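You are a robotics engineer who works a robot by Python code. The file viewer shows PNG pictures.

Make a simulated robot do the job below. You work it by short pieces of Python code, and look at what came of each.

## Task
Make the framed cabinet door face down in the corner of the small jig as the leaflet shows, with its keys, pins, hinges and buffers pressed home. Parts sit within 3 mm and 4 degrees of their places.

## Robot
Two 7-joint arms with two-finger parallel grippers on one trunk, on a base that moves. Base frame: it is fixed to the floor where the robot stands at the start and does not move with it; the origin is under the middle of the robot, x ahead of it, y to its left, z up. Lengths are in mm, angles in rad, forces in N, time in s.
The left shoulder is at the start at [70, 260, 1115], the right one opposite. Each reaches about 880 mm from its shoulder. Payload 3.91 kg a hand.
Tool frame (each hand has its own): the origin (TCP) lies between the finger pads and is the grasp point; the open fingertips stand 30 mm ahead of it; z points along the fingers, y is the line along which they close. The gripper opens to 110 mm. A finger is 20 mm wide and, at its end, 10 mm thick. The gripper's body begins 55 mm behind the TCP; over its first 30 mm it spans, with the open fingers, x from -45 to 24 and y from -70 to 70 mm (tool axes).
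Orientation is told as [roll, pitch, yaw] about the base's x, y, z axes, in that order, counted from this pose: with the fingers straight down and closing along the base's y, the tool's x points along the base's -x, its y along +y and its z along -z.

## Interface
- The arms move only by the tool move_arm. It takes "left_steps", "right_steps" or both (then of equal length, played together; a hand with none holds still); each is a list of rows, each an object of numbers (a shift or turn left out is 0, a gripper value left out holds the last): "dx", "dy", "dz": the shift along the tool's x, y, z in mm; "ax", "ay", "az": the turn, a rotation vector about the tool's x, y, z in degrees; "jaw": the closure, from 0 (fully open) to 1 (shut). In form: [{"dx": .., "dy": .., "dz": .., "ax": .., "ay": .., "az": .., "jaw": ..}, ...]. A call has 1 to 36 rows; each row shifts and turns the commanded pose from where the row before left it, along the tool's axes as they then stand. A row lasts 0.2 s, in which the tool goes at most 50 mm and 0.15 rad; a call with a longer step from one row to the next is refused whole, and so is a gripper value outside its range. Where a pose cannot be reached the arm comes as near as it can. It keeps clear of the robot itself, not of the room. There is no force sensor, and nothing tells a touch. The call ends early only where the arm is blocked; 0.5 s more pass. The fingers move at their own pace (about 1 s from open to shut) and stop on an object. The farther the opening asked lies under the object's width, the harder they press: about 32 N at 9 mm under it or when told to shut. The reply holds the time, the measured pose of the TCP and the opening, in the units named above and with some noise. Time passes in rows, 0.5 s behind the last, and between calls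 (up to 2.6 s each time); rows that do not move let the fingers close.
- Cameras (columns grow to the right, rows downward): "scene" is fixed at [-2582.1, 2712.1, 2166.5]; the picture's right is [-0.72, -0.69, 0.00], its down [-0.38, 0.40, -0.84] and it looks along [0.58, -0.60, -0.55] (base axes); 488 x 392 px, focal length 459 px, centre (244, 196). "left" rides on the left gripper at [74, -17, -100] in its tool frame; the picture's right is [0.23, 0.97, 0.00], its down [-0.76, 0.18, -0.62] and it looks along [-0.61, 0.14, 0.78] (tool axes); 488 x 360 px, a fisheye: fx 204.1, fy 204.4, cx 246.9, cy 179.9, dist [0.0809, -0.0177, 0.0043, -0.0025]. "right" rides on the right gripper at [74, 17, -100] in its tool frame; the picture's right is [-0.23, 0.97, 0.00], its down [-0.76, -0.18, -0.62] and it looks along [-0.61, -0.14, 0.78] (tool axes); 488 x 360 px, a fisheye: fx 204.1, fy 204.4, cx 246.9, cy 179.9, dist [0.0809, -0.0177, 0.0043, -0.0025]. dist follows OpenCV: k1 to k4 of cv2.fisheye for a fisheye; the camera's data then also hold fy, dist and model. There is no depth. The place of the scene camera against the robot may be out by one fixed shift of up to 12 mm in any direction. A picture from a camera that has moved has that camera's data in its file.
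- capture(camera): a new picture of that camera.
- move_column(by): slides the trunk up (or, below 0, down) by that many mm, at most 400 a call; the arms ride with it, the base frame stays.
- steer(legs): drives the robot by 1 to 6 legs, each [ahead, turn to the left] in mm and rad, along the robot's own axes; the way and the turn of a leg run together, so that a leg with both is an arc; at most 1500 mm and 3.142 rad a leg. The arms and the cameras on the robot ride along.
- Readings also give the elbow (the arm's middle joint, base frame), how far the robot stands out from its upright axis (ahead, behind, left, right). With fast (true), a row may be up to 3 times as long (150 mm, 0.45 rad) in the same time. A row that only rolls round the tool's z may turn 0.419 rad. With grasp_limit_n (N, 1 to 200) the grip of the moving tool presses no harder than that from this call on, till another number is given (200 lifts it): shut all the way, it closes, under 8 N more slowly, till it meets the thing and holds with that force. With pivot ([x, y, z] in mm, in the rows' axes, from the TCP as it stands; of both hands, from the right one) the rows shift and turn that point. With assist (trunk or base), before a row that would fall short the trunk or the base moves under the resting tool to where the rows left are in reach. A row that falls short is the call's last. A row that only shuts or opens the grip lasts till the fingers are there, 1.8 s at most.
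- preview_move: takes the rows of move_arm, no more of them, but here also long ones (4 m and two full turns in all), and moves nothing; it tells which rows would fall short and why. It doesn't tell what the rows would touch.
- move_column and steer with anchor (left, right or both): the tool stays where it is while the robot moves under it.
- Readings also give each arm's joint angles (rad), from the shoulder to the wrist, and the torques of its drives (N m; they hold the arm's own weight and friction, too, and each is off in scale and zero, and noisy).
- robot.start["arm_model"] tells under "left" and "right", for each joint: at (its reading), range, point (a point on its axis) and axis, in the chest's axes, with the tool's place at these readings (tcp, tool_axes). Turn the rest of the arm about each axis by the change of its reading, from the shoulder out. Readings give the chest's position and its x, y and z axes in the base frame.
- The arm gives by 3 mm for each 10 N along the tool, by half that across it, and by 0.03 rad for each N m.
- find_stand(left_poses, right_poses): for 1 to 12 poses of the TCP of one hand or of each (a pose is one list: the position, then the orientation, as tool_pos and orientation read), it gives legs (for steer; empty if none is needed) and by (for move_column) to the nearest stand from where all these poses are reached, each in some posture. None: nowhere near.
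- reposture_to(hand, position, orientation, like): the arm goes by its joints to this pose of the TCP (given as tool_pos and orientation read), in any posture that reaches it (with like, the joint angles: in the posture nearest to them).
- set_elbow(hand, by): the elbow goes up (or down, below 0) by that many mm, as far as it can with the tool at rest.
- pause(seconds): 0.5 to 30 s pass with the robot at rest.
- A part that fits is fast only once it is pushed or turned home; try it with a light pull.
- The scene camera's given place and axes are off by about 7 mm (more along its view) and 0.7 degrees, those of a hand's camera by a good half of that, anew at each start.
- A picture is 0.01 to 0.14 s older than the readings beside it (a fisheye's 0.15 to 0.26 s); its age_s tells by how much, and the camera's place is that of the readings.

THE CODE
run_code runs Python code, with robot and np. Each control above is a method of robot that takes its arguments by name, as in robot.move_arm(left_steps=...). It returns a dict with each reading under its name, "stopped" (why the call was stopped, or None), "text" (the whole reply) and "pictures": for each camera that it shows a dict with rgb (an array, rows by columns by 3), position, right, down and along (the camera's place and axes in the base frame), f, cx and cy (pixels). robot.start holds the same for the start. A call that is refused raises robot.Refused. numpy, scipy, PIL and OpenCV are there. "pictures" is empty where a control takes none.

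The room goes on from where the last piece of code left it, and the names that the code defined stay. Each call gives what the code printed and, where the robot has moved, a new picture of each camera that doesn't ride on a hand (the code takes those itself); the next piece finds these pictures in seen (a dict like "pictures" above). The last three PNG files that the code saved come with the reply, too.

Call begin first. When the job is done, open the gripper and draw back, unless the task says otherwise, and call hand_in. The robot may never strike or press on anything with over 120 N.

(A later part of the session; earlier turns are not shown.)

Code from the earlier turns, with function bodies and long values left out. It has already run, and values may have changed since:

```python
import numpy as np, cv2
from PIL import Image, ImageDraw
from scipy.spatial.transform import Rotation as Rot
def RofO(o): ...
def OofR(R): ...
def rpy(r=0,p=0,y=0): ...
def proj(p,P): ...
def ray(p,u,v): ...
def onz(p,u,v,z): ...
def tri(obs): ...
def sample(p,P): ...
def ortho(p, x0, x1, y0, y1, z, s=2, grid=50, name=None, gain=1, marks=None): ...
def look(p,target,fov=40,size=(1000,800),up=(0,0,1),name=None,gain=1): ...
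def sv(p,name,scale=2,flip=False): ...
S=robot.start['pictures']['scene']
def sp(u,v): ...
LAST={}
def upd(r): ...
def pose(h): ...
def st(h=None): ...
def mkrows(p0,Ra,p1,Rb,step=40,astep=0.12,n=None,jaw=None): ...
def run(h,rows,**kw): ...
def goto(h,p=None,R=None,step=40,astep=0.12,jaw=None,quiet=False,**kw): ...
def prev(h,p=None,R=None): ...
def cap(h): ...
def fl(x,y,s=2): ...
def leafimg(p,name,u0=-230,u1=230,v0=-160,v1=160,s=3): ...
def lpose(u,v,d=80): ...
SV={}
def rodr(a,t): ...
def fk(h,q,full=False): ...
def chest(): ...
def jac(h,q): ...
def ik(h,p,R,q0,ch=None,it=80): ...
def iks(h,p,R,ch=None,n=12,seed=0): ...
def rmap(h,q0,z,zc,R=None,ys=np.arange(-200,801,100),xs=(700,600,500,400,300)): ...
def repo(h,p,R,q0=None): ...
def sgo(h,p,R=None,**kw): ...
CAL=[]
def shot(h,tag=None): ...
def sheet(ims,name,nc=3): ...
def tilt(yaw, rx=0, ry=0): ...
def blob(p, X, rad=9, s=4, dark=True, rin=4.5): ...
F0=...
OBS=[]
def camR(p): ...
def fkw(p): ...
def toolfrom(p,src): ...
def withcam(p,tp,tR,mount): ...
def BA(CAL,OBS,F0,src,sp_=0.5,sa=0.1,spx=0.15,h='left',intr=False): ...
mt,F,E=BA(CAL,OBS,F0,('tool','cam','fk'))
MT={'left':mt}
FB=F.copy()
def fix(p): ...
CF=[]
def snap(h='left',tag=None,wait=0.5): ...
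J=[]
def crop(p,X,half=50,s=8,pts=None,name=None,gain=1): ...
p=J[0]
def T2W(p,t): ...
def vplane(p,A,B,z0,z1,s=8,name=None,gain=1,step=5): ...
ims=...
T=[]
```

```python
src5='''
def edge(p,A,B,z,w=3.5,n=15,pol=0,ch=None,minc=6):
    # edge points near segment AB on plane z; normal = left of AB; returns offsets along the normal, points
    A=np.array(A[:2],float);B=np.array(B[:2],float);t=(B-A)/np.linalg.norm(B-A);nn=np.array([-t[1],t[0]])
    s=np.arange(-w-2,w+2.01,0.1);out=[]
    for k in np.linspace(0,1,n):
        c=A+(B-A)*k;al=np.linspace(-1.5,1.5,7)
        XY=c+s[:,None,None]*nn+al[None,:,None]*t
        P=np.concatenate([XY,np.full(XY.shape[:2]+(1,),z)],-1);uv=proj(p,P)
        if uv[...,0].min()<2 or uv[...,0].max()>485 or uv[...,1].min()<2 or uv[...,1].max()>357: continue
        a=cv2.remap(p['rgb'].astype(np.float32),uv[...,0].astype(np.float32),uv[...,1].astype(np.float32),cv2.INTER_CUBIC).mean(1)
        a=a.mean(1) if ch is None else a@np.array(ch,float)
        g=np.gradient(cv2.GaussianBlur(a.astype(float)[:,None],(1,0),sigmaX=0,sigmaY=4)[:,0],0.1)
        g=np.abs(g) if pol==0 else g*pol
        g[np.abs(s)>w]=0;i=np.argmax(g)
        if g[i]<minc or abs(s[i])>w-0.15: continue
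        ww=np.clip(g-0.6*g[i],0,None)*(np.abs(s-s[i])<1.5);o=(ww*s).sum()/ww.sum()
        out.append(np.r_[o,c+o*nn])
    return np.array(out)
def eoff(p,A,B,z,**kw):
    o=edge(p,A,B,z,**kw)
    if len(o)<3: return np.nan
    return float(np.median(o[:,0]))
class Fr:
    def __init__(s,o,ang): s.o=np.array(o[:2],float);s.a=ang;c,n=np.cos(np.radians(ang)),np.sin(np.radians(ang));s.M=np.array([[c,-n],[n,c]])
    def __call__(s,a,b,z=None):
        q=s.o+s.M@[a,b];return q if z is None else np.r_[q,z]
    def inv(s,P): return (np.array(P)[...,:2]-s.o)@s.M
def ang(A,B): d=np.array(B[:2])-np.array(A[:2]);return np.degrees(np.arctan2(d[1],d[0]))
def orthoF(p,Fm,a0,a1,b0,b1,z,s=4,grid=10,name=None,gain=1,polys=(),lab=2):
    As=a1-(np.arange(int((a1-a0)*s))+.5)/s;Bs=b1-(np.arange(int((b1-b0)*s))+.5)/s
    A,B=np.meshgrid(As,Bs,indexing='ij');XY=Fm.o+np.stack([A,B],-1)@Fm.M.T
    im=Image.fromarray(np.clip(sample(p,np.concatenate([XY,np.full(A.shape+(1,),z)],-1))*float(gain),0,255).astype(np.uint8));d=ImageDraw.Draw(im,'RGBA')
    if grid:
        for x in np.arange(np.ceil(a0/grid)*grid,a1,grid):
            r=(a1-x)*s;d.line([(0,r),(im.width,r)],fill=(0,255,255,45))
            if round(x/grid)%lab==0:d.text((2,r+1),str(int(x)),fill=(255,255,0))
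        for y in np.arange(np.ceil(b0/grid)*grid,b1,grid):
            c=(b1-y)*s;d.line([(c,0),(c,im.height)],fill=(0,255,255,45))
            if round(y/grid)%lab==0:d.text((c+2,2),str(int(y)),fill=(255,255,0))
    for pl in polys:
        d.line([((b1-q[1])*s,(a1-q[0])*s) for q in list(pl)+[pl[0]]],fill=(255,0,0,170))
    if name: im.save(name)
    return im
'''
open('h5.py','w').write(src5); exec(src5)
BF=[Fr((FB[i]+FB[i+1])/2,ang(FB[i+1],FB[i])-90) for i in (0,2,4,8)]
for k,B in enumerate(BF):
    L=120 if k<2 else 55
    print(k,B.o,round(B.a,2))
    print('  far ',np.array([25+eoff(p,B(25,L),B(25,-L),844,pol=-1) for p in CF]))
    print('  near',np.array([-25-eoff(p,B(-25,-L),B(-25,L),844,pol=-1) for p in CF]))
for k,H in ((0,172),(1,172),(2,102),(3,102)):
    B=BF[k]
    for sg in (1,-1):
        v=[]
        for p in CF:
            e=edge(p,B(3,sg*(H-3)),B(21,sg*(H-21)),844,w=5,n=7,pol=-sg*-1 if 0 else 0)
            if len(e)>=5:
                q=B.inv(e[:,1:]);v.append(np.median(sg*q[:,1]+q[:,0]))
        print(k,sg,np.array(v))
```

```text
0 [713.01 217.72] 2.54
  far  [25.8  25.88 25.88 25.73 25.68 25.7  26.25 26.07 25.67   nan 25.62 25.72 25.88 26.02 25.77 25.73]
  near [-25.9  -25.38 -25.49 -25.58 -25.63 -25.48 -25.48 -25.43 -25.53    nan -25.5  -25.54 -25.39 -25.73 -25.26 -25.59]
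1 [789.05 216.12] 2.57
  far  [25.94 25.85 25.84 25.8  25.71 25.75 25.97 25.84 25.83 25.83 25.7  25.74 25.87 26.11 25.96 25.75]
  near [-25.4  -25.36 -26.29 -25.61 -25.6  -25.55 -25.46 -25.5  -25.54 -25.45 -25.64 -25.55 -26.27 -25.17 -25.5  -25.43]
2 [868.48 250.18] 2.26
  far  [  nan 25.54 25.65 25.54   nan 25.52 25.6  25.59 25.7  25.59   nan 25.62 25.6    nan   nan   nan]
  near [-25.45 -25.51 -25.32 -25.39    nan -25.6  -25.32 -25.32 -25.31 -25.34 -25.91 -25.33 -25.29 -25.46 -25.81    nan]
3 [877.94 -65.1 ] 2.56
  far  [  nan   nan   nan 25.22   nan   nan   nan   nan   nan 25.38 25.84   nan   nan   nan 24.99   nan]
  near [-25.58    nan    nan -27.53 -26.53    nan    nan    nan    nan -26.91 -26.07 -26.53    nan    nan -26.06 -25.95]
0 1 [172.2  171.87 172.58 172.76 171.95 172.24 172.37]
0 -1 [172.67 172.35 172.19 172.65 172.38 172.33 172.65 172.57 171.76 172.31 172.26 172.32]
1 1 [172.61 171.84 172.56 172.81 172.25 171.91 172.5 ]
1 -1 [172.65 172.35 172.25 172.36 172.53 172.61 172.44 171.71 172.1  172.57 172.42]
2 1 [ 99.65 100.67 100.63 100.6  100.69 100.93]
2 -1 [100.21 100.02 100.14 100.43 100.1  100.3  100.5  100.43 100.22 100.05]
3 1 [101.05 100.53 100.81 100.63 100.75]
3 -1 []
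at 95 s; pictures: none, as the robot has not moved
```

```python
src6='''
def est(h):
    return toolfrom(shot(h),('tool','cam','fk'))
def jw(w): return float(np.clip(1-w/110.,0,1))
def go(h,p=None,R=None,step=35,astep=0.13,w=None,quiet=False,check=True,**kw):
    p0,Ra=est(h)
    rows=mkrows(p0,Ra,p0 if p is None else p,Ra if R is None else R,step,astep,jaw=None if w is None else jw(w))
    if check:
        t=robot.preview_move(**{h+'_steps':rows[:36]})['text']
        if 'every row' not in t: raise RuntimeError('preview: '+t)
    r=run(h,rows,**kw)
    if not quiet: ste(h)
    if r['stopped']: raise RuntimeError('stopped '+str(r['stopped']))
    return r
def ste(h):
    p,R=est(h);print(h,p.round(1),np.degrees(OofR(R)),'w',LAST[h+'_grip_width'],'q',np.array(LAST[h+'_joint angles']),'zc',LAST['chest position'][2])
def mv(h,d=(0,0,0),rot=(0,0,0),step=10,astep=0.1,w=None,quiet=False,hold=0,**kw):
    p0,Ra=est(h)
    rows=mkrows(p0,Ra,p0+np.array(d,float),Rot.from_rotvec(np.radians(rot)).as_matrix()@Ra,step,astep,jaw=None if w is None else jw(w))+[dict(dx=0.)]*hold
    r=run(h,rows,**kw)
    if not quiet: ste(h)
    return r
def grip(h,w,**kw):
    r=run(h,[dict(jaw=jw(w))],**kw);print('grip',LAST[h+'_grip_width']);return r
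def wrench(h):
    tq=np.array(LAST[h+'_joint torques']);return tq
'''
open('h6.py','w').write(src6); exec(src6)
JA=2.55
L='left'
go(L,[540,700,980],rpy(0,0,0))
go(L,[580,300,980],rpy(0,0,JA-60))
B=BF[0]
go(L,B(0,0,900),rpy(0,0,B.a-90),w=62)
p=snap();ste(L)
print([ (blob(p,X)-X).round(1) for X in FB[:4] if blob(p,X) is not None])
sv(p,'a.png',2,True)
```

```text
left [539.9 700.4 981.3] [ 0.07 -0.29 -0.21] w 110.4 q [ 1.28  1.36 -1.79  1.21 -1.07  0.11  1.45] zc 1389.5
left [577.7 299.8 980.9] [  0.06   0.21 -57.29] w 110.4 q [ 1.36  0.79 -1.86  2.03 -1.24 -0.32  1.77] zc 1394.6
left [714.9 216.3 900.3] [ -0.06  -0.15 -87.62] w 62.1 q [ 1.3   0.38 -1.93  1.28 -1.06 -0.12  0.96] zc 1391.7
left [715.3 217.5 900.1] [ -0.    -0.26 -87.58] w 62.1 q [ 1.3   0.38 -1.93  1.29 -1.05 -0.12  0.96] zc 1391.6
[array([0.6, 0.4, 0. ]), array([0.3, 0.2, 0. ]), array([0.7, 0.6, 0. ])]
at 101 s; pictures: scene, a.png
```

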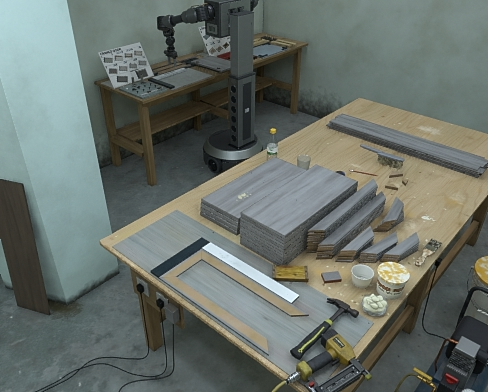

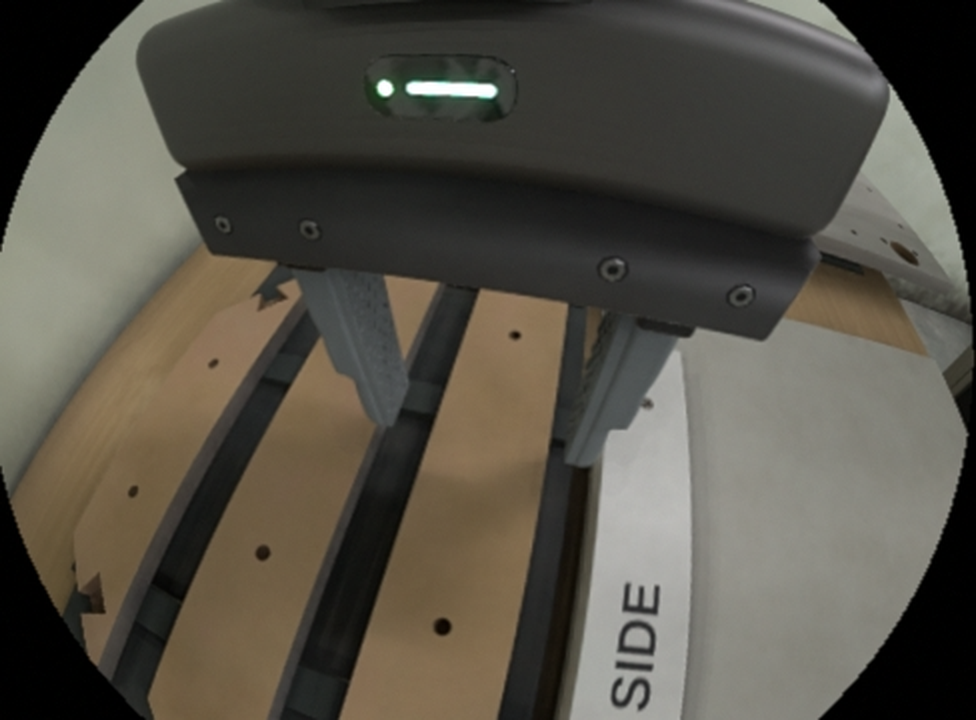

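```python
go(L,B(0,0,880),rpy(0,0,B.a-90),step=12)
go(L,B(0,0,863.5),rpy(0,0,B.a-90),step=8)
p=snap();ste(L)
def intool(p,X): return (np.array(X)-p['TP'])@p['TR']
print([intool(p,blob(p,X)).round(1) for X in FB[:2] if blob(p,X) is not None])
tq0=wrench(L)
grip(L,0)
p=snap();ste(L)
print([intool(p,blob(p,X)).round(1) for X in FB[:2] if blob(p,X) is not None])
sv(p,'a.png',2,True)
```

```text
left [713.2 217.  878.4] [ -0.32   0.03 -87.57] w 62.1 q [ 1.26  0.36 -1.94  1.22 -1.03 -0.11  0.93] zc 1391.7
left [713.6 217.3 863.8] [  0.45  -0.01 -87.53] w 62.1 q [ 1.23  0.35 -1.95  1.19 -0.99 -0.13  0.91] zc 1391.7
left [713.1 217.  863.7] [  0.43  -0.03 -87.53] w 62.1 q [ 1.23  0.35 -1.95  1.19 -0.99 -0.13  0.91] zc 1391.6
[array([70.1, -0.1, 19.7])]
grip 50.6
left [712.9 217.2 863.3] [  0.32  -0.01 -87.49] w 50.6 q [ 1.23  0.35 -1.95  1.19 -0.99 -0.13  0.91] zc 1391.7
[array([69.3,  0.1, 19.3])]
at 105 s; pictures: scene, a.png
```

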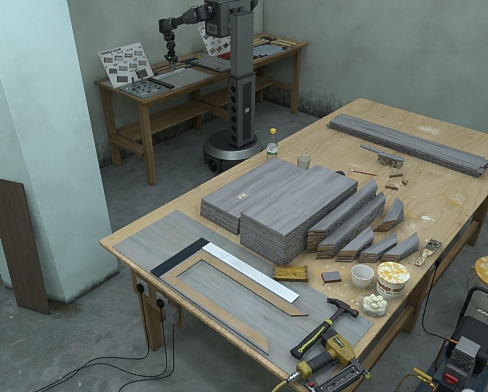

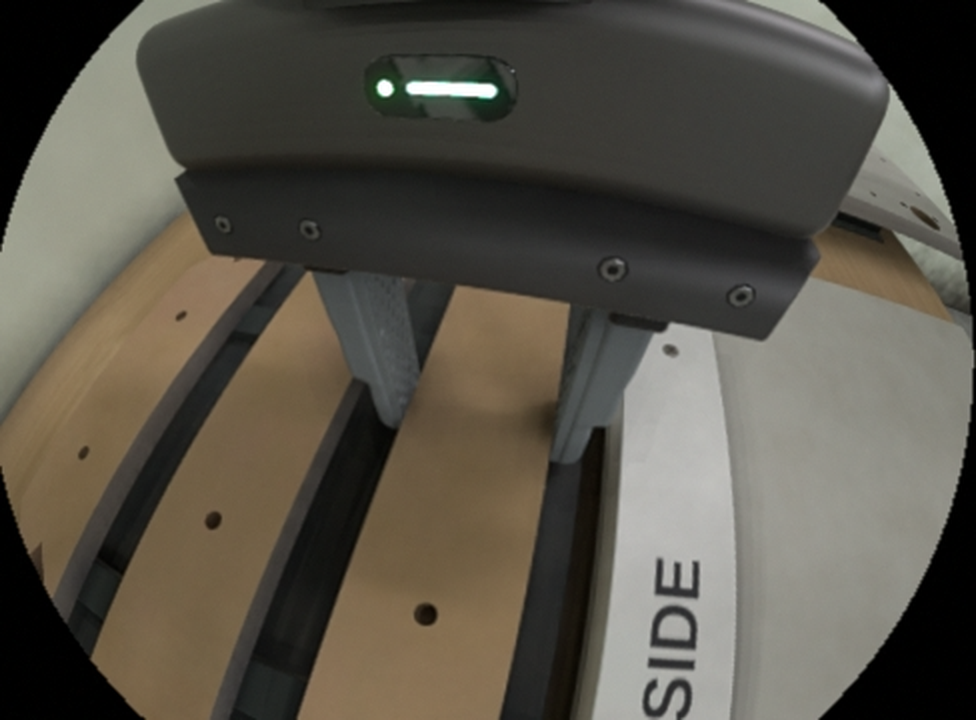

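```python
JF=Fr((611.2,491.5),JA)
for nm,Ps in (('CF',CF),('J',J)):
    print(nm,'white near corner',np.array([eoff(p,JF(0,-20),JF(0,-90),846.5,pol=1) for p in Ps]))
    print(nm,'white far',np.array([eoff(p,JF(0,-250),JF(0,-340),846.5,pol=1) for p in Ps]))
    print(nm,'white outer',np.array([eoff(p,JF(40,-250),JF(40,-340),846.5,pol=-1) for p in Ps]))
    print(nm,'white/dark',np.array([eoff(p,JF(5,0),JF(35,0),846.5,pol=-1) for p in Ps]))
    print(nm,'screw',[JF.inv(b).round(1) for b in [blob(p,FB[7]) for p in Ps] if b is not None])
mv(L,(0,0,15),step=5)
go(L,B(0,0,950),step=20)
go(L,[560,270,960],step=25)
p=snap();print(intool(p,onz(p,487.5-425/2,359.5-614/2,p['TP'][2]-19.3)))
go(L,[560,270,960],rpy(0,0,JA-180),astep=0.1)
go(L,[560,270,960],rpy(0,0,JA-270),astep=0.1)
p=snap();sv(p,'a.png',2,True)
```

```text
CF white near corner [0.72  nan  nan 1.35 1.3   nan  nan  nan  nan 0.99 1.08  nan  nan  nan  nan 0.88]
CF white far [ nan 1.51 1.49 1.46 1.69 1.76 1.38 1.46  nan  nan 1.61 1.55 1.35 1.56  nan  nan]
CF white outer [1.15 1.01 0.99 1.09 1.24 1.31 1.12 1.03  nan  nan 1.26 0.97 0.93 1.51  nan 0.88]
CF white/dark [-0.95   nan   nan   nan -1.51   nan   nan   nan   nan -1.   -1.34   nan   nan   nan   nan -1.08]
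CF screw [array([ 20.9, -48.7]), array([ 21.1, -48.8]), array([ 20.9, -48.7]), array([ 20.9, -48.7]), array([ 21.1, -48.8])]
J white near corner [-0.88 -2.24 -0.15]
J white far [-0.72   nan  0.46]
J white outer [-0.09   nan  0.55]
J white/dark [-0.25  0.13 -0.06]
J screw [array([ 19.8, -48. ]), array([ 21.5, -47.8]), array([ 19.9, -47.8])]
left [713.3 217.7 878. ] [  0.32   0.01 -87.58] w 50.6 q [ 1.25  0.37 -1.93  1.24 -1.02 -0.13  0.93] zc 1391.6
left [712.5 217.8 950.8] [  0.31   0.02 -87.52] w 50.6 q [ 1.39  0.43 -1.9   1.43 -1.15 -0.12  1.05] zc 1391.7
left [559.9 269.9 959.8] [  0.34  -0.01 -87.49] w 50.6 q [ 1.35  0.72 -1.94  2.06 -1.18 -0.39  1.35] zc 1393.3
[69.25  0.42 19.28]
left [559.3 270.3 959.3] [   0.1    -0.13 -177.32] w 50.6 q [ 1.42  0.69 -2.04  2.07 -1.11 -0.37 -0.2 ] zc 1389.1
left [560.9 270.1 959.8] [ 0.06 -0.33 92.57] w 50.6 q [ 1.46  0.67 -2.13  2.07 -1.05 -0.36 -1.77] zc 1392.5
at 117 s; pictures: scene, a.png
```

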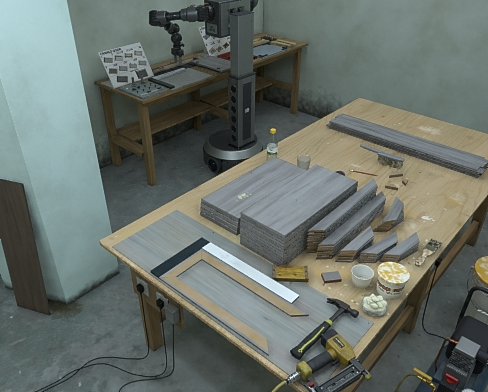

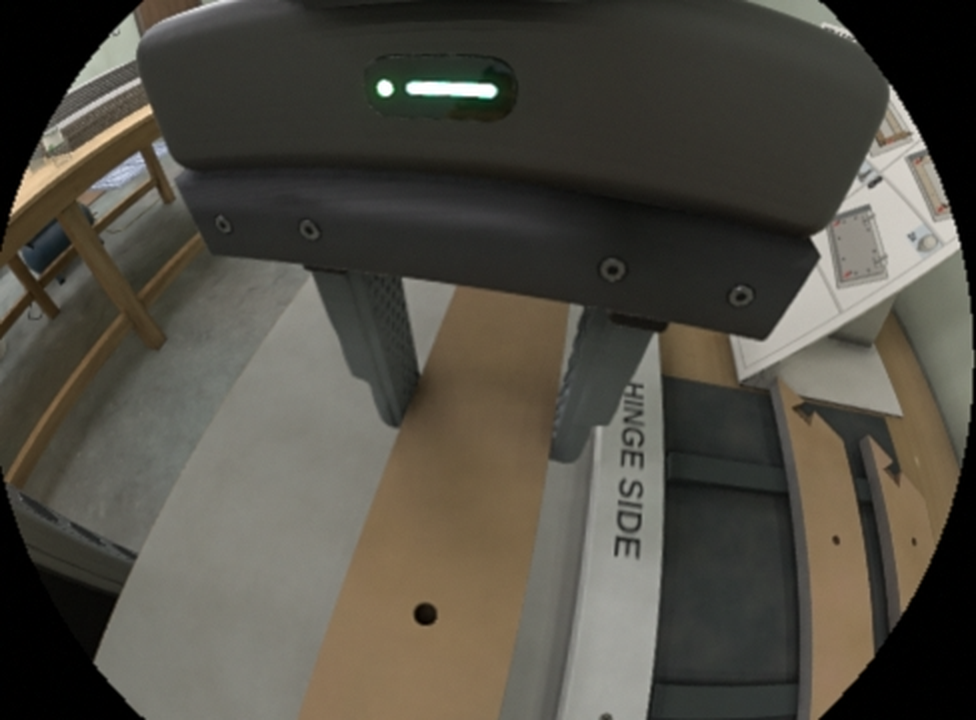

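```python
JF=Fr((612.0,490.7),2.6);JA=2.6
src7='''
def fest(h,tq0,full=False,arm=0):
    c,Rc=chest();q=LAST[h+'_joint angles'];Jm=jac(h,q);Jm[:3]/=1000
    d=np.array(LAST[h+'_joint torques'])-tq0;W=1/np.array([.2,.2,.15,.12,.04,.04,.03])
    if full: return -np.linalg.lstsq(Jm.T*W[:,None],d*W,rcond=None)[0]
    Rt=fk(h,q)[1];r=Rt@np.array([0,0,30.])/1000;Jt=Jm[:3]+np.cross(Jm[3:].T,r).T
    return -Rc@np.linalg.lstsq(Jt.T*W[:,None],d*W,rcond=None)[0]
def probe(h,d,n,fmax=6,tq0=None,verbose=True,axis=None):
    d=np.array(d,float);u=d/np.linalg.norm(d) if axis is None else np.array(axis,float);p0,Ra=est(h);out=[]
    if tq0 is None: tq0=np.array(LAST[h+'_joint torques'])
    t=Ra.T@d
    for i in range(n):
        r=run(h,[dict(dx=float(t[0]),dy=float(t[1]),dz=float(t[2]))]);F=fest(h,tq0);p,R=est(h)
        if verbose: print(i+1,'p',p.round(1),'lag',round(float((p0+d*(i+1)-p)@u),1),'F',F.round(1),'o',np.degrees(OofR(R)).round(1))
        if r['stopped'] or -F@u>fmax: break
    return p,F
'''
open('h7.py','w').write(src7); exec(src7)
go(L,JF(-43,-201,900),rpy(0,0,JA+90),step=20)
go(L,JF(-43,-201,875),rpy(0,0,JA+90),step=10)
p=snap()
print('fence edge',eoff(p,JF(0,-230),JF(0,-330),846.5,pol=1),'screw',JF.inv(blob(p,FB[6])))
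go(L,JF(-43,-201,865),rpy(0,0,JA+90),step=5)
mv(L,(0,0,-1))
probe(L,(0,0,-1),7,fmax=5);
```

```text
left [576.7 288.5 899.3] [ 0.    0.04 92.61] w 50.6 q [ 1.35  0.67 -2.16  1.87 -0.91 -0.36 -1.97] zc 1391.8
left [579.3 287.2 874.7] [-0.02  0.04 92.62] w 50.6 q [ 1.3   0.65 -2.16  1.79 -0.86 -0.36 -2.02] zc 1391.8
Traceback (most recent call last):
  File "code29", line 24, in <module>
    print('fence edge',eoff(p,JF(0,-230),JF(0,-330),846.5,pol=1),'screw',JF.inv(blob(p,FB[6])))
                                                                         ~~~~~~^^^^^^^^^^^^^^^
IndexError: too many indices for array: array is 0-dimensional, but 1 were indexed
at 120 s; pictures: scene
```

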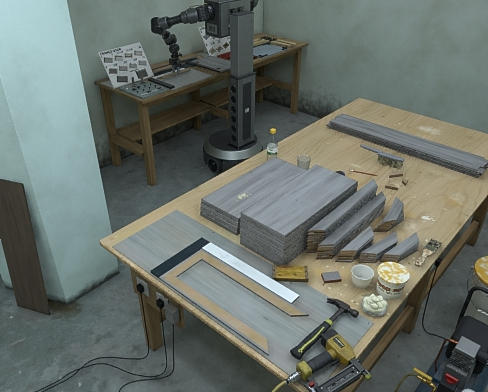

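```python
print('fence edge',eoff(p,JF(0,-230),JF(0,-300),846.5,pol=1),JF.inv(p['TP']))
sv(p,'a.png',2,True)
orthoF(p,JF,-100,60,-340,-100,846.5,4,name='b.png');
```

```text
fence edge -0.09733164046347725 [ -41.96 -201.63]
at 120 s; pictures: a.png, b.png
```

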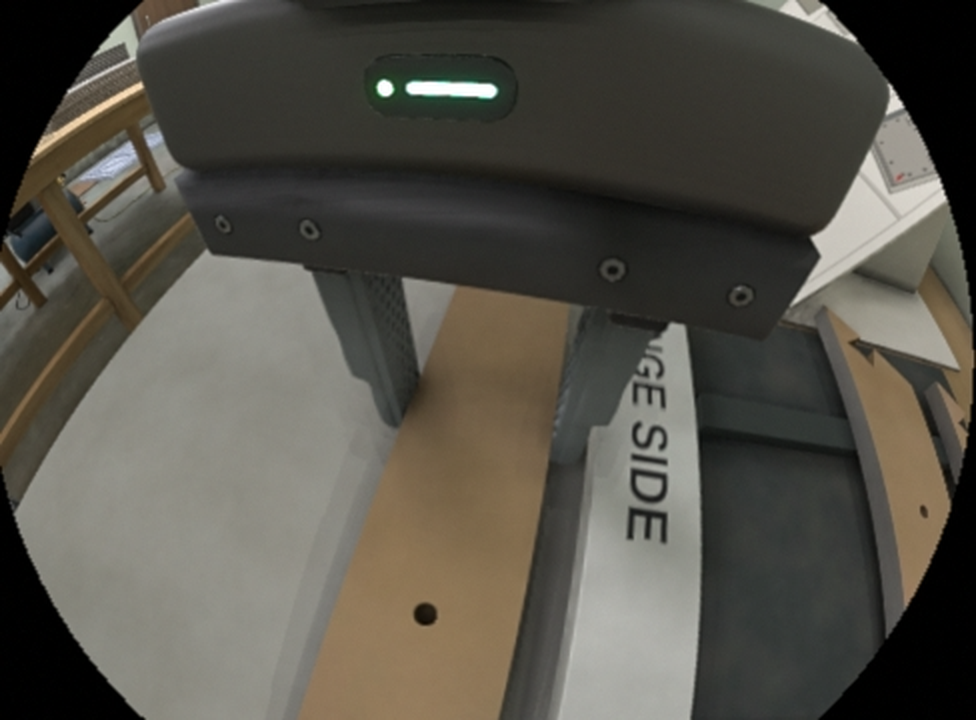

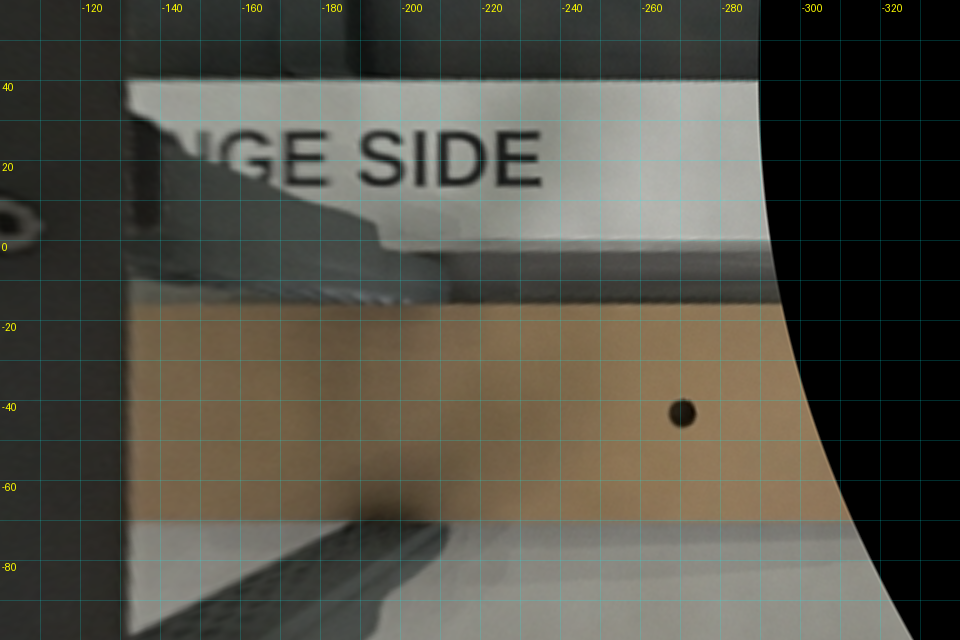

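```python
go(L,JF(-46,-201,866),rpy(0,0,JA+90),step=5)
mv(L,(0,0,-1.5))
probe(L,(0,0,-1),7,fmax=5);
```

```text
left [574.9 287.4 866.1] [-0.12  0.04 92.64] w 50.6 q [ 1.28  0.64 -2.17  1.78 -0.84 -0.38 -2.03] zc 1391.8
left [575.1 287.7 864.6] [-0.    0.   92.66] w 50.6 q [ 1.27  0.64 -2.17  1.77 -0.84 -0.38 -2.03] zc 1391.7
1 p [574.6 287.8 864.1] lag 0.5 F [ 0.5 -0.4 -1.1] o [-0.   0.  92.6]
2 p [574.5 286.8 862.9] lag 0.3 F [ 0.3  0.1 -0.1] o [-0.1  0.  92.6]
3 p [574.6 287.7 862.3] lag 0.8 F [ 0.1 -0.1 -0.4] o [-0.1 -0.  92.6]
4 p [574.1 288.  861.3] lag 0.7 F [ 0.2  0.1 -0.6] o [-0.   0.  92.6]
5 p [574.6 287.5 859.7] lag 0.1 F [ 0.7 -0.2 -2.5] o [-0.   0.  92.6]
6 p [574.8 287.6 859.6] lag 1.0 F [ 0.3 -0.1  0.4] o [ 0.   0.  92.6]
7 p [575.  287.2 859.7] lag 2.1 F [-0.1  0.5  4.7] o [ 0.1  0.  92.6]
at 125 s; pictures: scene
```

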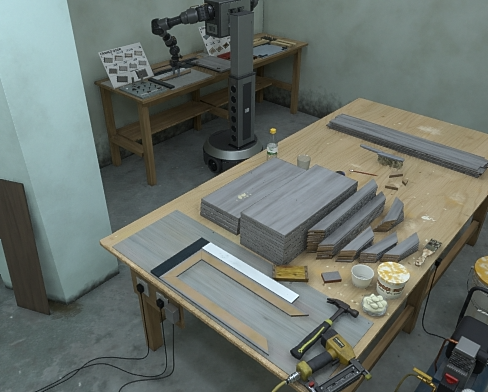

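```python
mv(L,(0,0,1.3))
grip(L,58)
mv(L,(0,0,45),step=10)
go(L,JF(-92,-200,905),rpy(0,0,JA+180),w=110)
p=snap()
orthoF(p,JF,-140,60,-420,30,840.5,3,name='a.png');
```

```text
left [574.9 287.2 859.7] [ 0.09  0.01 92.56] w 50.6 q [ 1.26  0.64 -2.17  1.76 -0.83 -0.37 -2.04] zc 1391.8
grip 57.6
left [574.8 287.8 903.6] [ 0.08  0.01 92.63] w 57.6 q [ 1.35  0.68 -2.15  1.88 -0.93 -0.36 -1.96] zc 1391.7
left [527.9 286.9 906.3] [   0.07    0.07 -177.4 ] w 109.9 q [ 1.22  0.76 -2.    2.01 -1.04 -0.51 -0.35] zc 1393.6
at 131 s; pictures: scene, a.png
```

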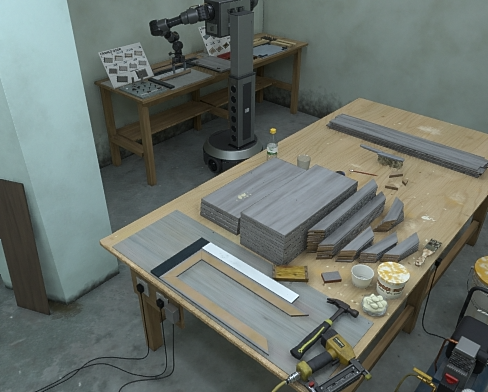

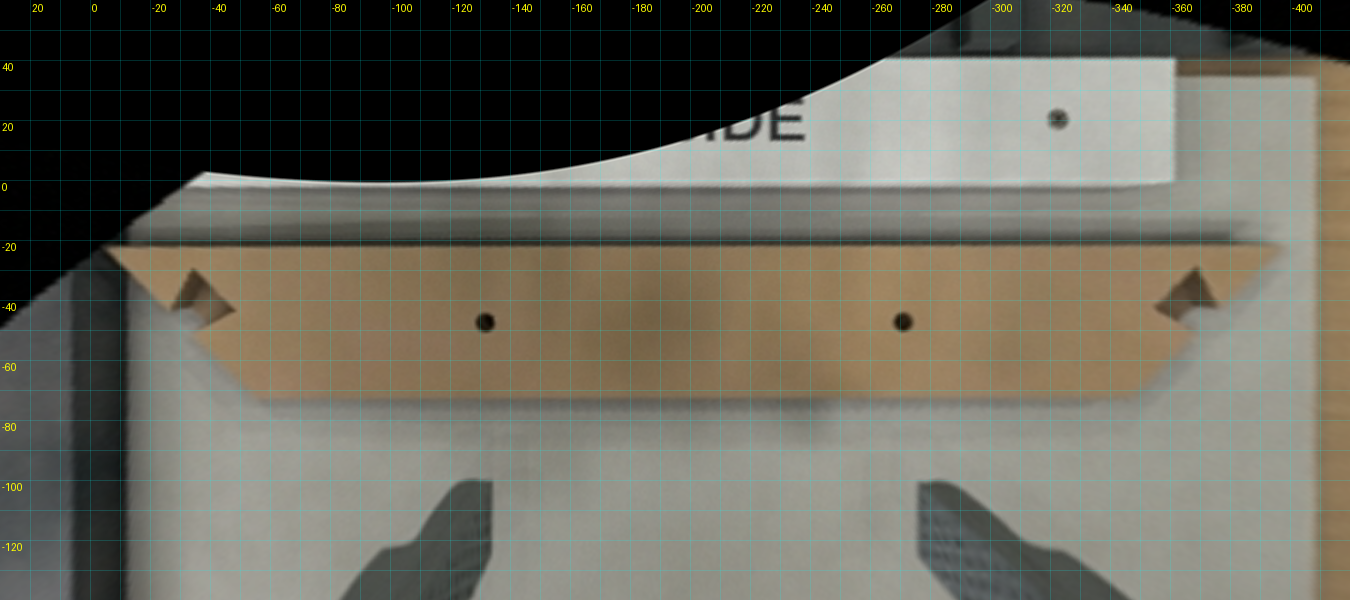

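```python
def jd(a,b,z=0): return np.r_[JF.M@[a,b],z]
go(L,JF(-90,-201,862),rpy(0,0,JA+180),step=10)
go(L,JF(-83,-201,862),rpy(0,0,JA+180),step=3)
go(L,JF(-64.5,-198,862),rpy(0,0,JA+180),step=2.5)
probe(L,jd(0.8,0.1),8,fmax=6);
p=snap();print(JF.inv(p['TP']))
orthoF(p,JF,-140,60,-420,30,840.5,3,name='a.png');
```

```text
left [532.  285.  862.2] [   0.15    0.   -177.57] w 109.9 q [ 1.15  0.72 -2.03  1.89 -0.94 -0.51 -0.45] zc 1390.3
left [539.  287.  861.4] [  -0.2    -0.28 -177.08] w 109.9 q [ 1.16  0.71 -2.02  1.86 -0.95 -0.49 -0.45] zc 1390.3
left [555.2 290.1 863.3] [  -0.18    0.29 -177.52] w 109.9 q [ 1.17  0.71 -2.01  1.82 -0.94 -0.46 -0.49] zc 1390.2
1 p [555.6 290.4 862.8] lag 0.3 F [ 0.1 -0.2 -1.9] o [  -0.2    0.3 -177.5]
2 p [557.3 290.8 863.1] lag -0.6 F [-0.6  0.1  1.7] o [  -0.2    0.3 -177.5]
3 p [557.9 290.2 863. ] lag -0.3 F [ 0.1  0.  -1. ] o [  -0.2    0.3 -177.5]
4 p [558.2 290.2 862.3] lag 0.2 F [-0.   0.1 -0.8] o [  -0.2    0.3 -177.6]
5 p [559.3 291.  862.5] lag -0.2 F [-0.4 -0.1 -0.3] o [  -0.2    0.3 -177.5]
6 p [559.7 290.2 862.7] lag 0.4 F [-0.9 -0.3 -0.4] o [  -0.2    0.3 -177.4]
7 p [559.9 290.4 862.8] lag 0.9 F [-1.7 -0.8  0.2] o [  -0.1    0.2 -177.4]
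8 p [559.7 291.  862.8] lag 1.8 F [-3.  -0.5 -0.3] o [  -0.2    0.2 -177.4]
[ -60.59 -196.83]
at 139 s; pictures: scene, a.png
```

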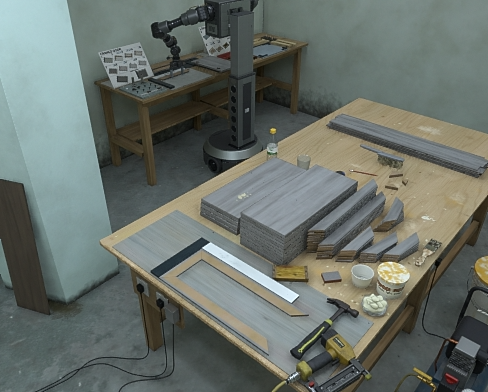

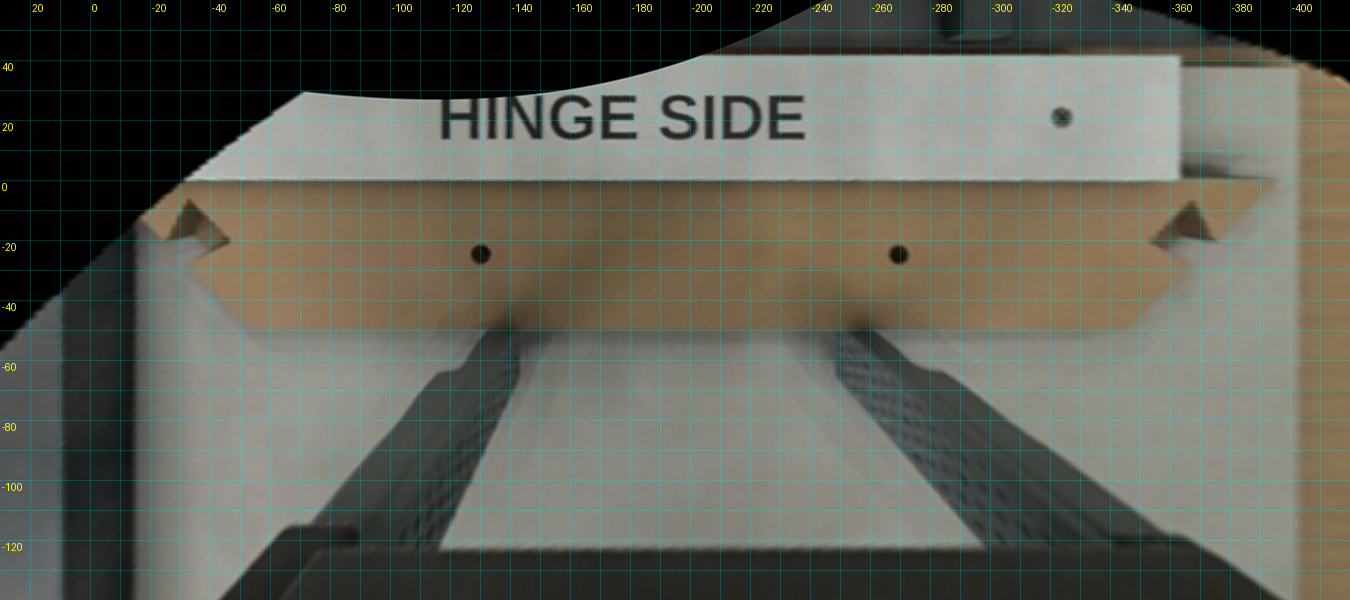

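```python
mv(L,jd(-6,0),step=3)
mv(L,(0,0,35),step=15)
go(L,JF(-53,-372,895),rpy(0,0,JA+225),w=0)
go(L,JF(-52,-371,862),rpy(0,0,JA+225),step=10)
p=snap();print(JF.inv(p['TP']))
orthoF(p,JF,-100,50,-420,-220,840.5,4,name='a.png');
```

```text
left [555.7 290.5 862.8] [  -0.24    0.44 -177.48] w 109.9 q [ 1.17  0.71 -2.01  1.82 -0.94 -0.47 -0.49] zc 1390.1
left [555.3 291.1 897.4] [  -0.2     0.4  -177.52] w 109.9 q [ 1.23  0.74 -1.99  1.92 -1.03 -0.46 -0.41] zc 1390.0
left [576.2 115.9 896.3] [  -0.13   -0.   -132.39] w 0.0 q [ 1.16  0.29 -1.83  1.72 -1.25 -0.44  0.67] zc 1389.8
left [577.7 118.  860.8] [  -0.04   -0.05 -132.49] w 0.0 q [ 1.11  0.28 -1.87  1.62 -1.15 -0.46  0.57] zc 1391.6
[ -51.37 -370.95]
at 145 s; pictures: scene, a.png
```

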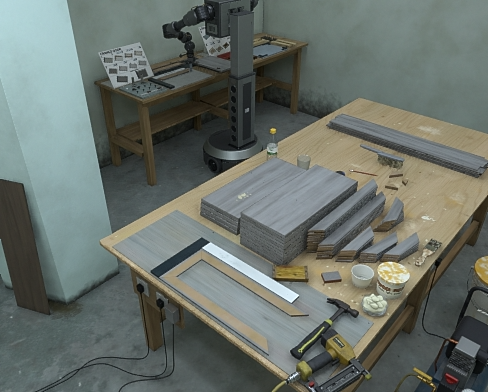

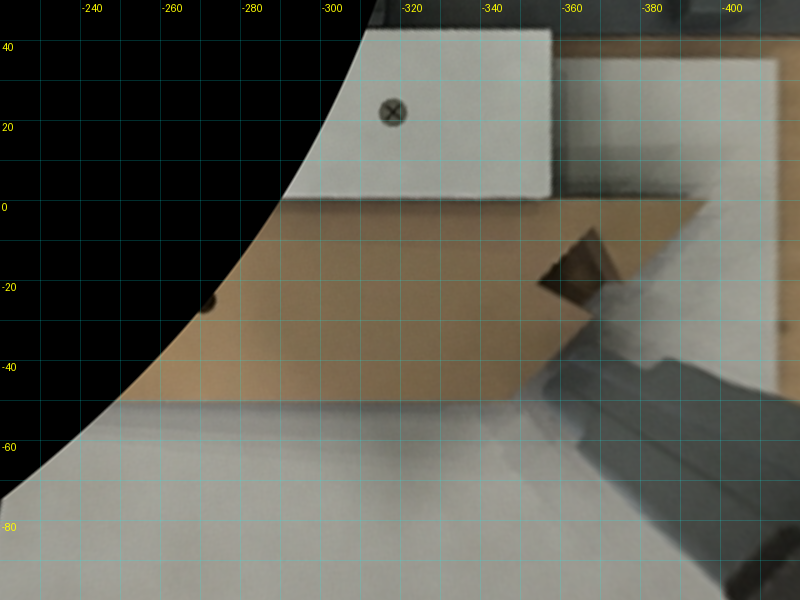

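```python
mv(L,jd(3,3),step=2)
probe(L,jd(0.1,1),9,fmax=3.5);
p=snap();print(JF.inv(p['TP']))
orthoF(p,JF,-100,50,-420,-220,840.5,4,name='a.png');
```

```text
left [579.4 120.5 860.5] [   0.03   -0.03 -132.48] w 0.0 q [ 1.11  0.28 -1.87  1.61 -1.15 -0.46  0.56] zc 1391.6
1 p [579.6 121.7 861.3] lag -0.2 F [0.1 0.4 0.9] o [   0.    -0.  -132.4]
2 p [579.9 123.7 860.4] lag -1.2 F [-0.1  0.  -0.2] o [  -0.    -0.  -132.5]
3 p [579.9 123.8 860.4] lag -0.3 F [ 0.1 -0.2  0.4] o [  -0.    -0.  -132.5]
4 p [580.3 123.9 860.7] lag 0.5 F [ 0.3 -0.1 -0.9] o [  -0.    -0.  -132.5]
5 p [579.8 125.6 860.8] lag -0.1 F [-0.3 -1.3 -1.5] o [  -0.    -0.  -132.5]
6 p [579.7 125.7 860.7] lag 0.8 F [-1.8 -1.4 -0.3] o [  -0.    -0.1 -132.6]
7 p [580.  128.1 861.4] lag -0.6 F [-1.9 -1.8 -0.4] o [  -0.    -0.1 -132.5]
8 p [580.2 127.7 861.1] lag 0.8 F [-2.3 -4.4 -1.2] o [  -0.    -0.2 -132.5]
[ -48.72 -361.15]
at 151 s; pictures: scene, a.png
```

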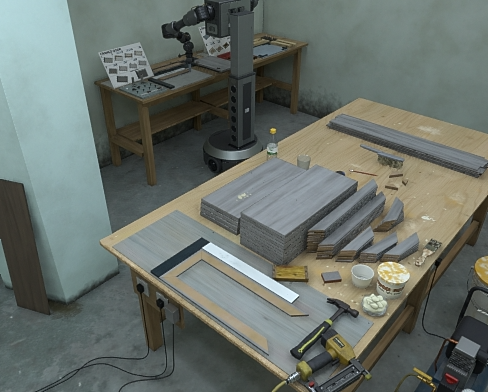

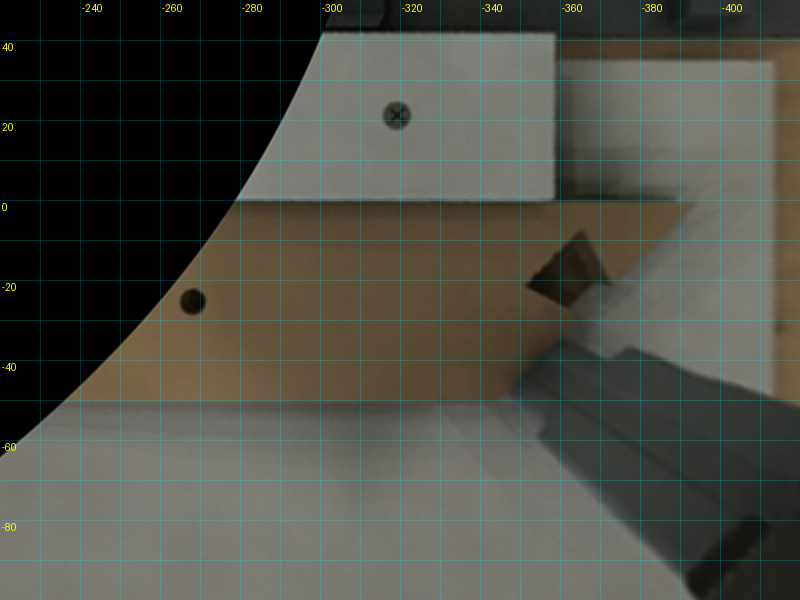

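```python
mv(L,jd(-4,-5),step=3)
mv(L,(0,0,60),step=20)
def CH(x,y,hd,zc): return np.array([x,y,zc],float),Rot.from_euler('z',hd).as_matrix()
q0=np.array(LAST['left_joint angles'])
for hd in (0,-0.25,-0.4):
  for zc in (1390,1300,1220):
    out=[]
    for nm,P,R in [('b3',BF[2](0,0,863),rpy(0,0,JA-90)),('b4',BF[3](0,0,863),rpy(0,0,JA-90)),('left',JF(-140,-45,860),rpy(0,0,JA-180)),('right',JF(-125,-380,860),rpy(0,0,JA)),('near',JF(-235,-200,860),rpy(0,0,JA-90))]:
        q,e,m=ik(L,P,R,q0,CH(172,0,hd,zc));out.append('%s %s'%(nm,'%.2f'%m if e<2 else '-'))
    print(hd,zc,out)
print([onz(S,*sp(u,v),z) for u,v,z in [(865,748,230),(905,770,230),(995,730,230)]])
```

```text
left [577.1 124.5 861.1] [   0.01   -0.01 -132.52] w 0.0 q [ 1.11  0.3  -1.87  1.63 -1.15 -0.46  0.56] zc 1390.9
left [578.2 124.4 920.2] [   0.03   -0.01 -132.53] w 0.0 q [ 1.25  0.3  -1.89  1.8  -1.23 -0.39  0.73] zc 1390.7
0 1390 ['b3 -', 'b4 -', 'left 0.63', 'right -', 'near 0.32']
0 1300 ['b3 -', 'b4 -', 'left 0.38', 'right -', 'near 0.00']
0 1220 ['b3 0.15', 'b4 -', 'left 0.20', 'right -', 'near -']
-0.25 1390 ['b3 0.42', 'b4 -', 'left 0.54', 'right -', 'near 0.25']
-0.25 1300 ['b3 0.42', 'b4 -', 'left 0.29', 'right -', 'near -']
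-0.25 1220 ['b3 0.35', 'b4 -', 'left 0.11', 'right -', 'near -']
-0.4 1390 ['b3 0.53', 'b4 -', 'left 0.53', 'right -', 'near 0.24']
-0.4 1300 ['b3 0.43', 'b4 0.17', 'left 0.29', 'right -', 'near -']
-0.4 1220 ['b3 0.33', 'b4 0.35', 'left 0.12', 'right -', 'near -']
[array([ 11.89,  38.98, 230.  ]), array([-98.66,  50.29, 230.  ]), array([-111.02, -178.94,  230.  ])]
at 153 s; pictures: scene
```

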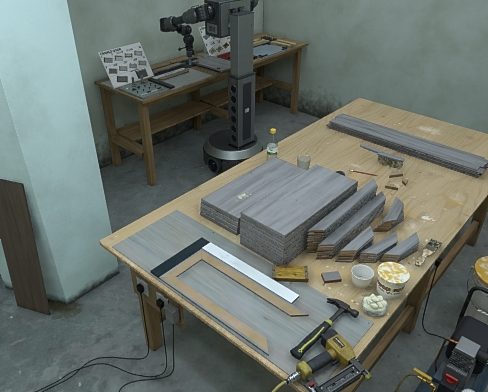

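```python
go(L,[620,260,970],rpy(0,0,JA-90),w=64)
r=upd(robot.steer(legs=[[0,-0.3]]));print(r['stopped'],r['robot x, y, heading'])
r=upd(robot.move_column(by=-40))
B=BF[2]
go(L,[760,220,950],rpy(0,0,B.a-90))
go(L,B(0,0,900),rpy(0,0,B.a-90),w=64)
p=snap()
print([(j,(blob(p,X)-X).round(1)) for j,X in enumerate(FB) if blob(p,X) is not None])
sv(p,'a.png',2,True)
```

```text
left [619.5 259.  970. ] [  0.1   -0.36 -87.34] w 64.5 q [ 1.36  0.66 -1.83  1.87 -1.23 -0.27  1.23] zc 1389.6
None [169.2, -1.7, -0.301]
left [760.2 220.9 949.9] [ -0.02  -0.27 -87.74] w 64.5 q [ 1.39  0.87 -1.78  1.64 -1.23 -0.13  1.09] zc 1351.7
left [868.4 249.3 899.6] [ -0.11   0.18 -87.85] w 64.5 q [ 1.34  0.64 -1.89  0.92 -1.1   0.12  0.67] zc 1349.4
[(2, array([ 0.8, -0.6,  0. ])), (4, array([ 0.6, -0.6,  0. ])), (5, array([ 0.4, -0.5,  0. ])), (6, array([1.6, 0.2, 0. ]))]
at 161 s; pictures: scene, a.png
```

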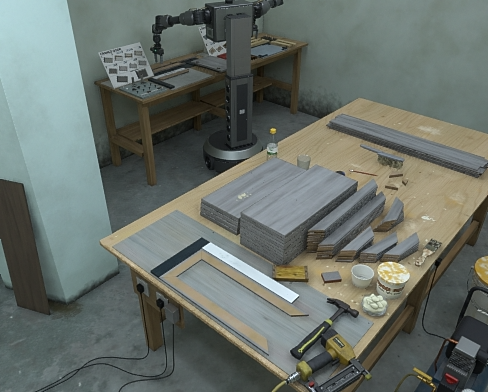

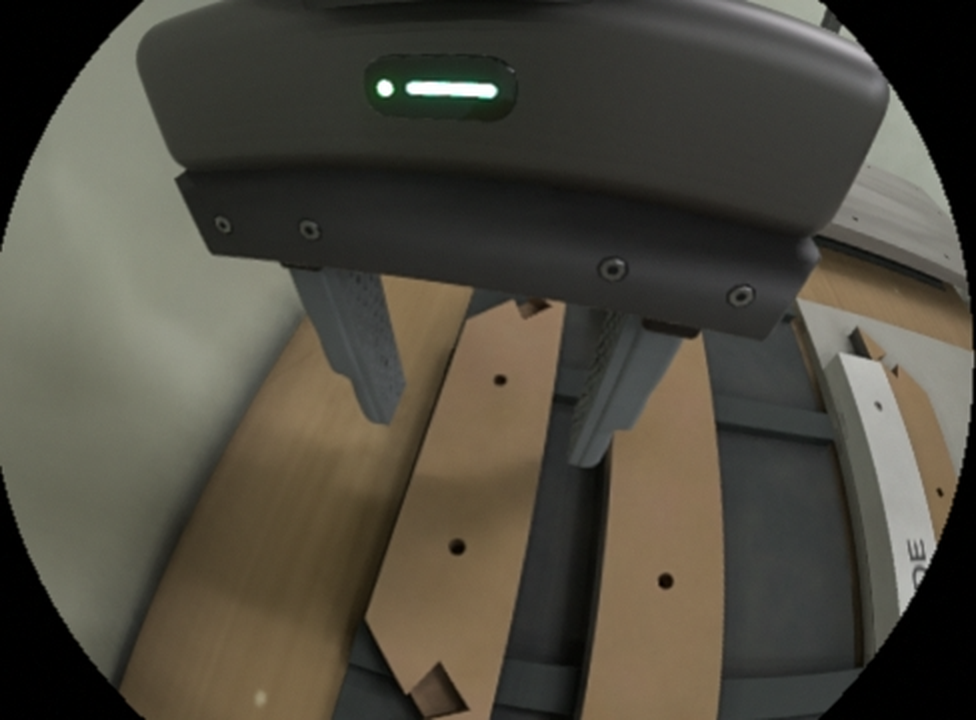

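```python
def pickbar(B,yaw,off=(0,0)):
    R=rpy(0,0,yaw)
    go(L,B(off[0],off[1],880),R,step=12)
    go(L,B(off[0],off[1],863.5),R,step=8)
    grip(L,0);p=snap()
    hs=[B.inv(b) for b in [blob(p,B(0,y,844)) for y in (-70,70,-40,40)] if b is not None]
    print('holes in tool',[intool(p,B(*q,844)).round(1) for q in hs],'z',p['TP'][2])
    mv(L,(0,0,12),step=4);mv(L,(0,0,70),step=20)
    return p
pickbar(B,B.a-90,(0.5,-0.5))
go(L,[700,260,950],rpy(0,0,JA-120))
go(L,JF(-151,-80,940),rpy(0,0,JA-180))
r=upd(robot.move_column(by=40))
go(L,JF(-151.5,-46,880),rpy(0,0,JA-180),step=20)
p=snap();print(JF.inv(p['TP']),'dark fence',eoff(p,JF(-60,0),JF(-110,0),846.5))
orthoF(p,JF,-220,30,-160,60,850,4,name='a.png');
```

```text
left [868.6 251.4 879.6] [  0.09   0.13 -87.84] w 64.5 q [ 1.3   0.61 -1.9   0.85 -1.06  0.14  0.65] zc 1349.8
left [869.2 249.7 864.2] [ -0.28  -0.23 -87.81] w 64.5 q [ 1.27  0.58 -1.91  0.77 -1.04  0.17  0.62] zc 1349.8
grip 50.2
holes in tool [array([-39.4,   0.1,  20.3]), array([41.1,  0.2, 19.9])] z 864.1007864180683
left [869.6 249.9 875.7] [ -0.3   -0.16 -87.74] w 50.2 q [ 1.29  0.6  -1.9   0.81 -1.06  0.16  0.63] zc 1349.8
left [868.  250.1 946.8] [ -0.24  -0.11 -87.71] w 50.2 q [ 1.42  0.69 -1.84  1.02 -1.2   0.09  0.7 ] zc 1349.8
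left [701.8 258.5 948.5] [  -0.13    0.1  -117.23] w 50.2 q [ 1.44  1.02 -1.9   1.89 -1.17 -0.2   0.67] zc 1349.4
left [463.2 405.4 940.8] [  -0.04    0.32 -177.52] w 50.2 q [ 1.2   1.7  -2.07  2.4  -0.86 -0.56 -0.75] zc 1345.6
left [462.2 436.9 880.5] [   0.3    -0.21 -177.49] w 50.2 q [ 1.03  1.5  -2.31  2.06 -0.33 -0.5  -1.01] zc 1388.2
[-151.69  -47.09] dark fence -0.3568251438911717
at 174 s; pictures: scene, a.png
```

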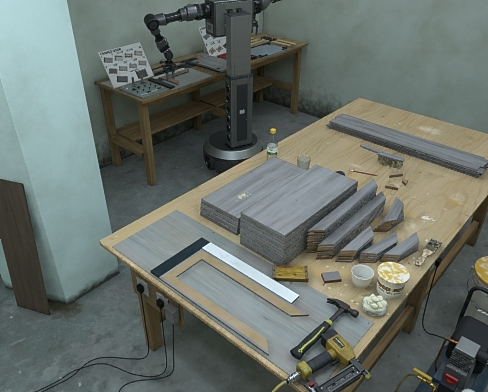

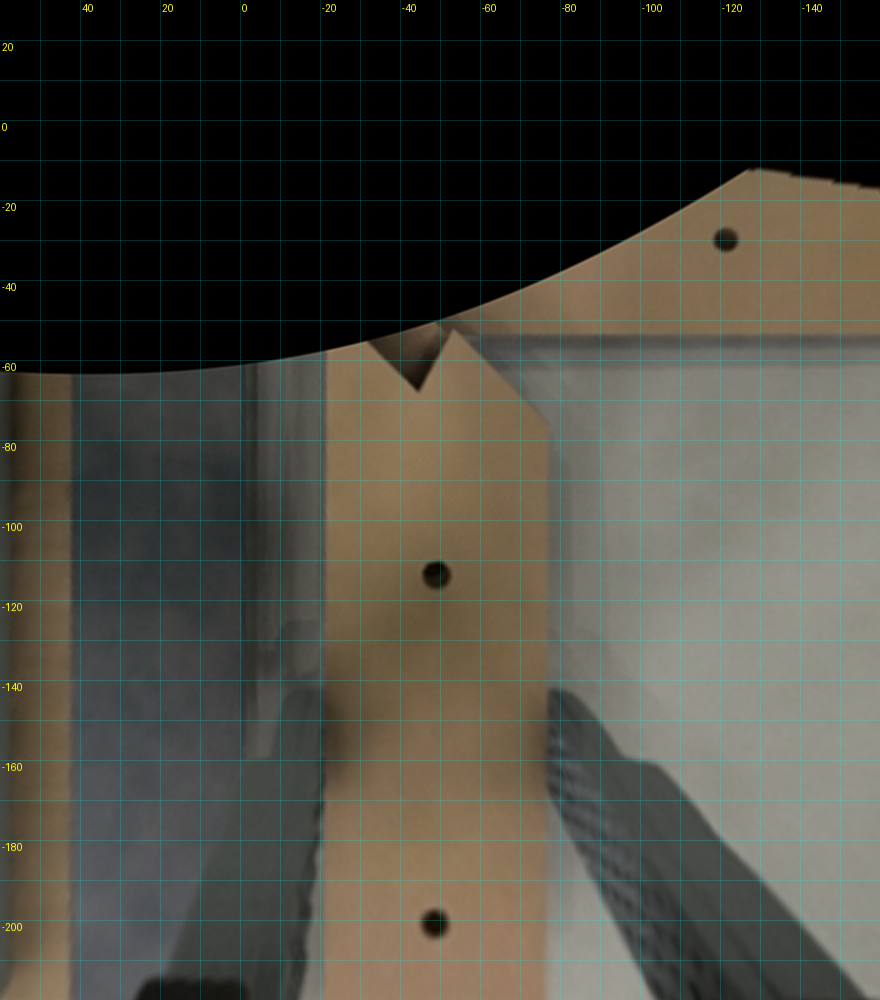

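```python
go(L,JF(-153,-46,865),rpy(0,0,JA-180),step=6)
mv(L,(0,0,-2.5))
probe(L,(0,0,-1),6,fmax=3)
mv(L,(0,0,1));grip(L,58);mv(L,(0,0,45),step=10)
go(L,JF(-150,-92,905),rpy(0,0,JA-90),w=80)
p=snap()
orthoF(p,JF,-290,30,-160,60,840.5,3,name='a.png');
```

```text
left [460.8 438.9 864.7] [   0.01    0.23 -177.45] w 50.2 q [ 1.    1.47 -2.34  2.04 -0.27 -0.51 -1.02] zc 1383.3
left [460.7 439.4 861.9] [  -0.04    0.2  -177.45] w 50.2 q [ 1.    1.46 -2.34  2.03 -0.26 -0.51 -1.02] zc 1383.4
1 p [461.4 439.8 861. ] lag 0.1 F [0.1 0.4 2.1] o [  -0.     0.2 -177.4]
2 p [460.7 439.1 859.8] lag -0.0 F [ 0.6 -0.2  2.9] o [   0.     0.1 -177.5]
3 p [460.9 439.4 859.2] lag 0.4 F [0.2 0.7 5.6] o [  -0.1    0.  -177.5]
left [460.4 439.5 859.2] [  -0.14   -0.   -177.5 ] w 50.2 q [ 1.    1.46 -2.34  2.03 -0.27 -0.51 -1.02] zc 1379.4
grip 58.7
left [461.5 438.5 904.5] [  -0.05    0.04 -177.49] w 58.7 q [ 1.05  1.58 -2.25  2.13 -0.43 -0.52 -1.01] zc 1389.4
left [467.7 391.6 904.9] [  0.13   0.13 -87.4 ] w 80.3 q [ 0.97  1.47 -2.14  2.21 -0.51 -0.63  0.72] zc 1389.4
at 183 s; pictures: scene, a.png
```

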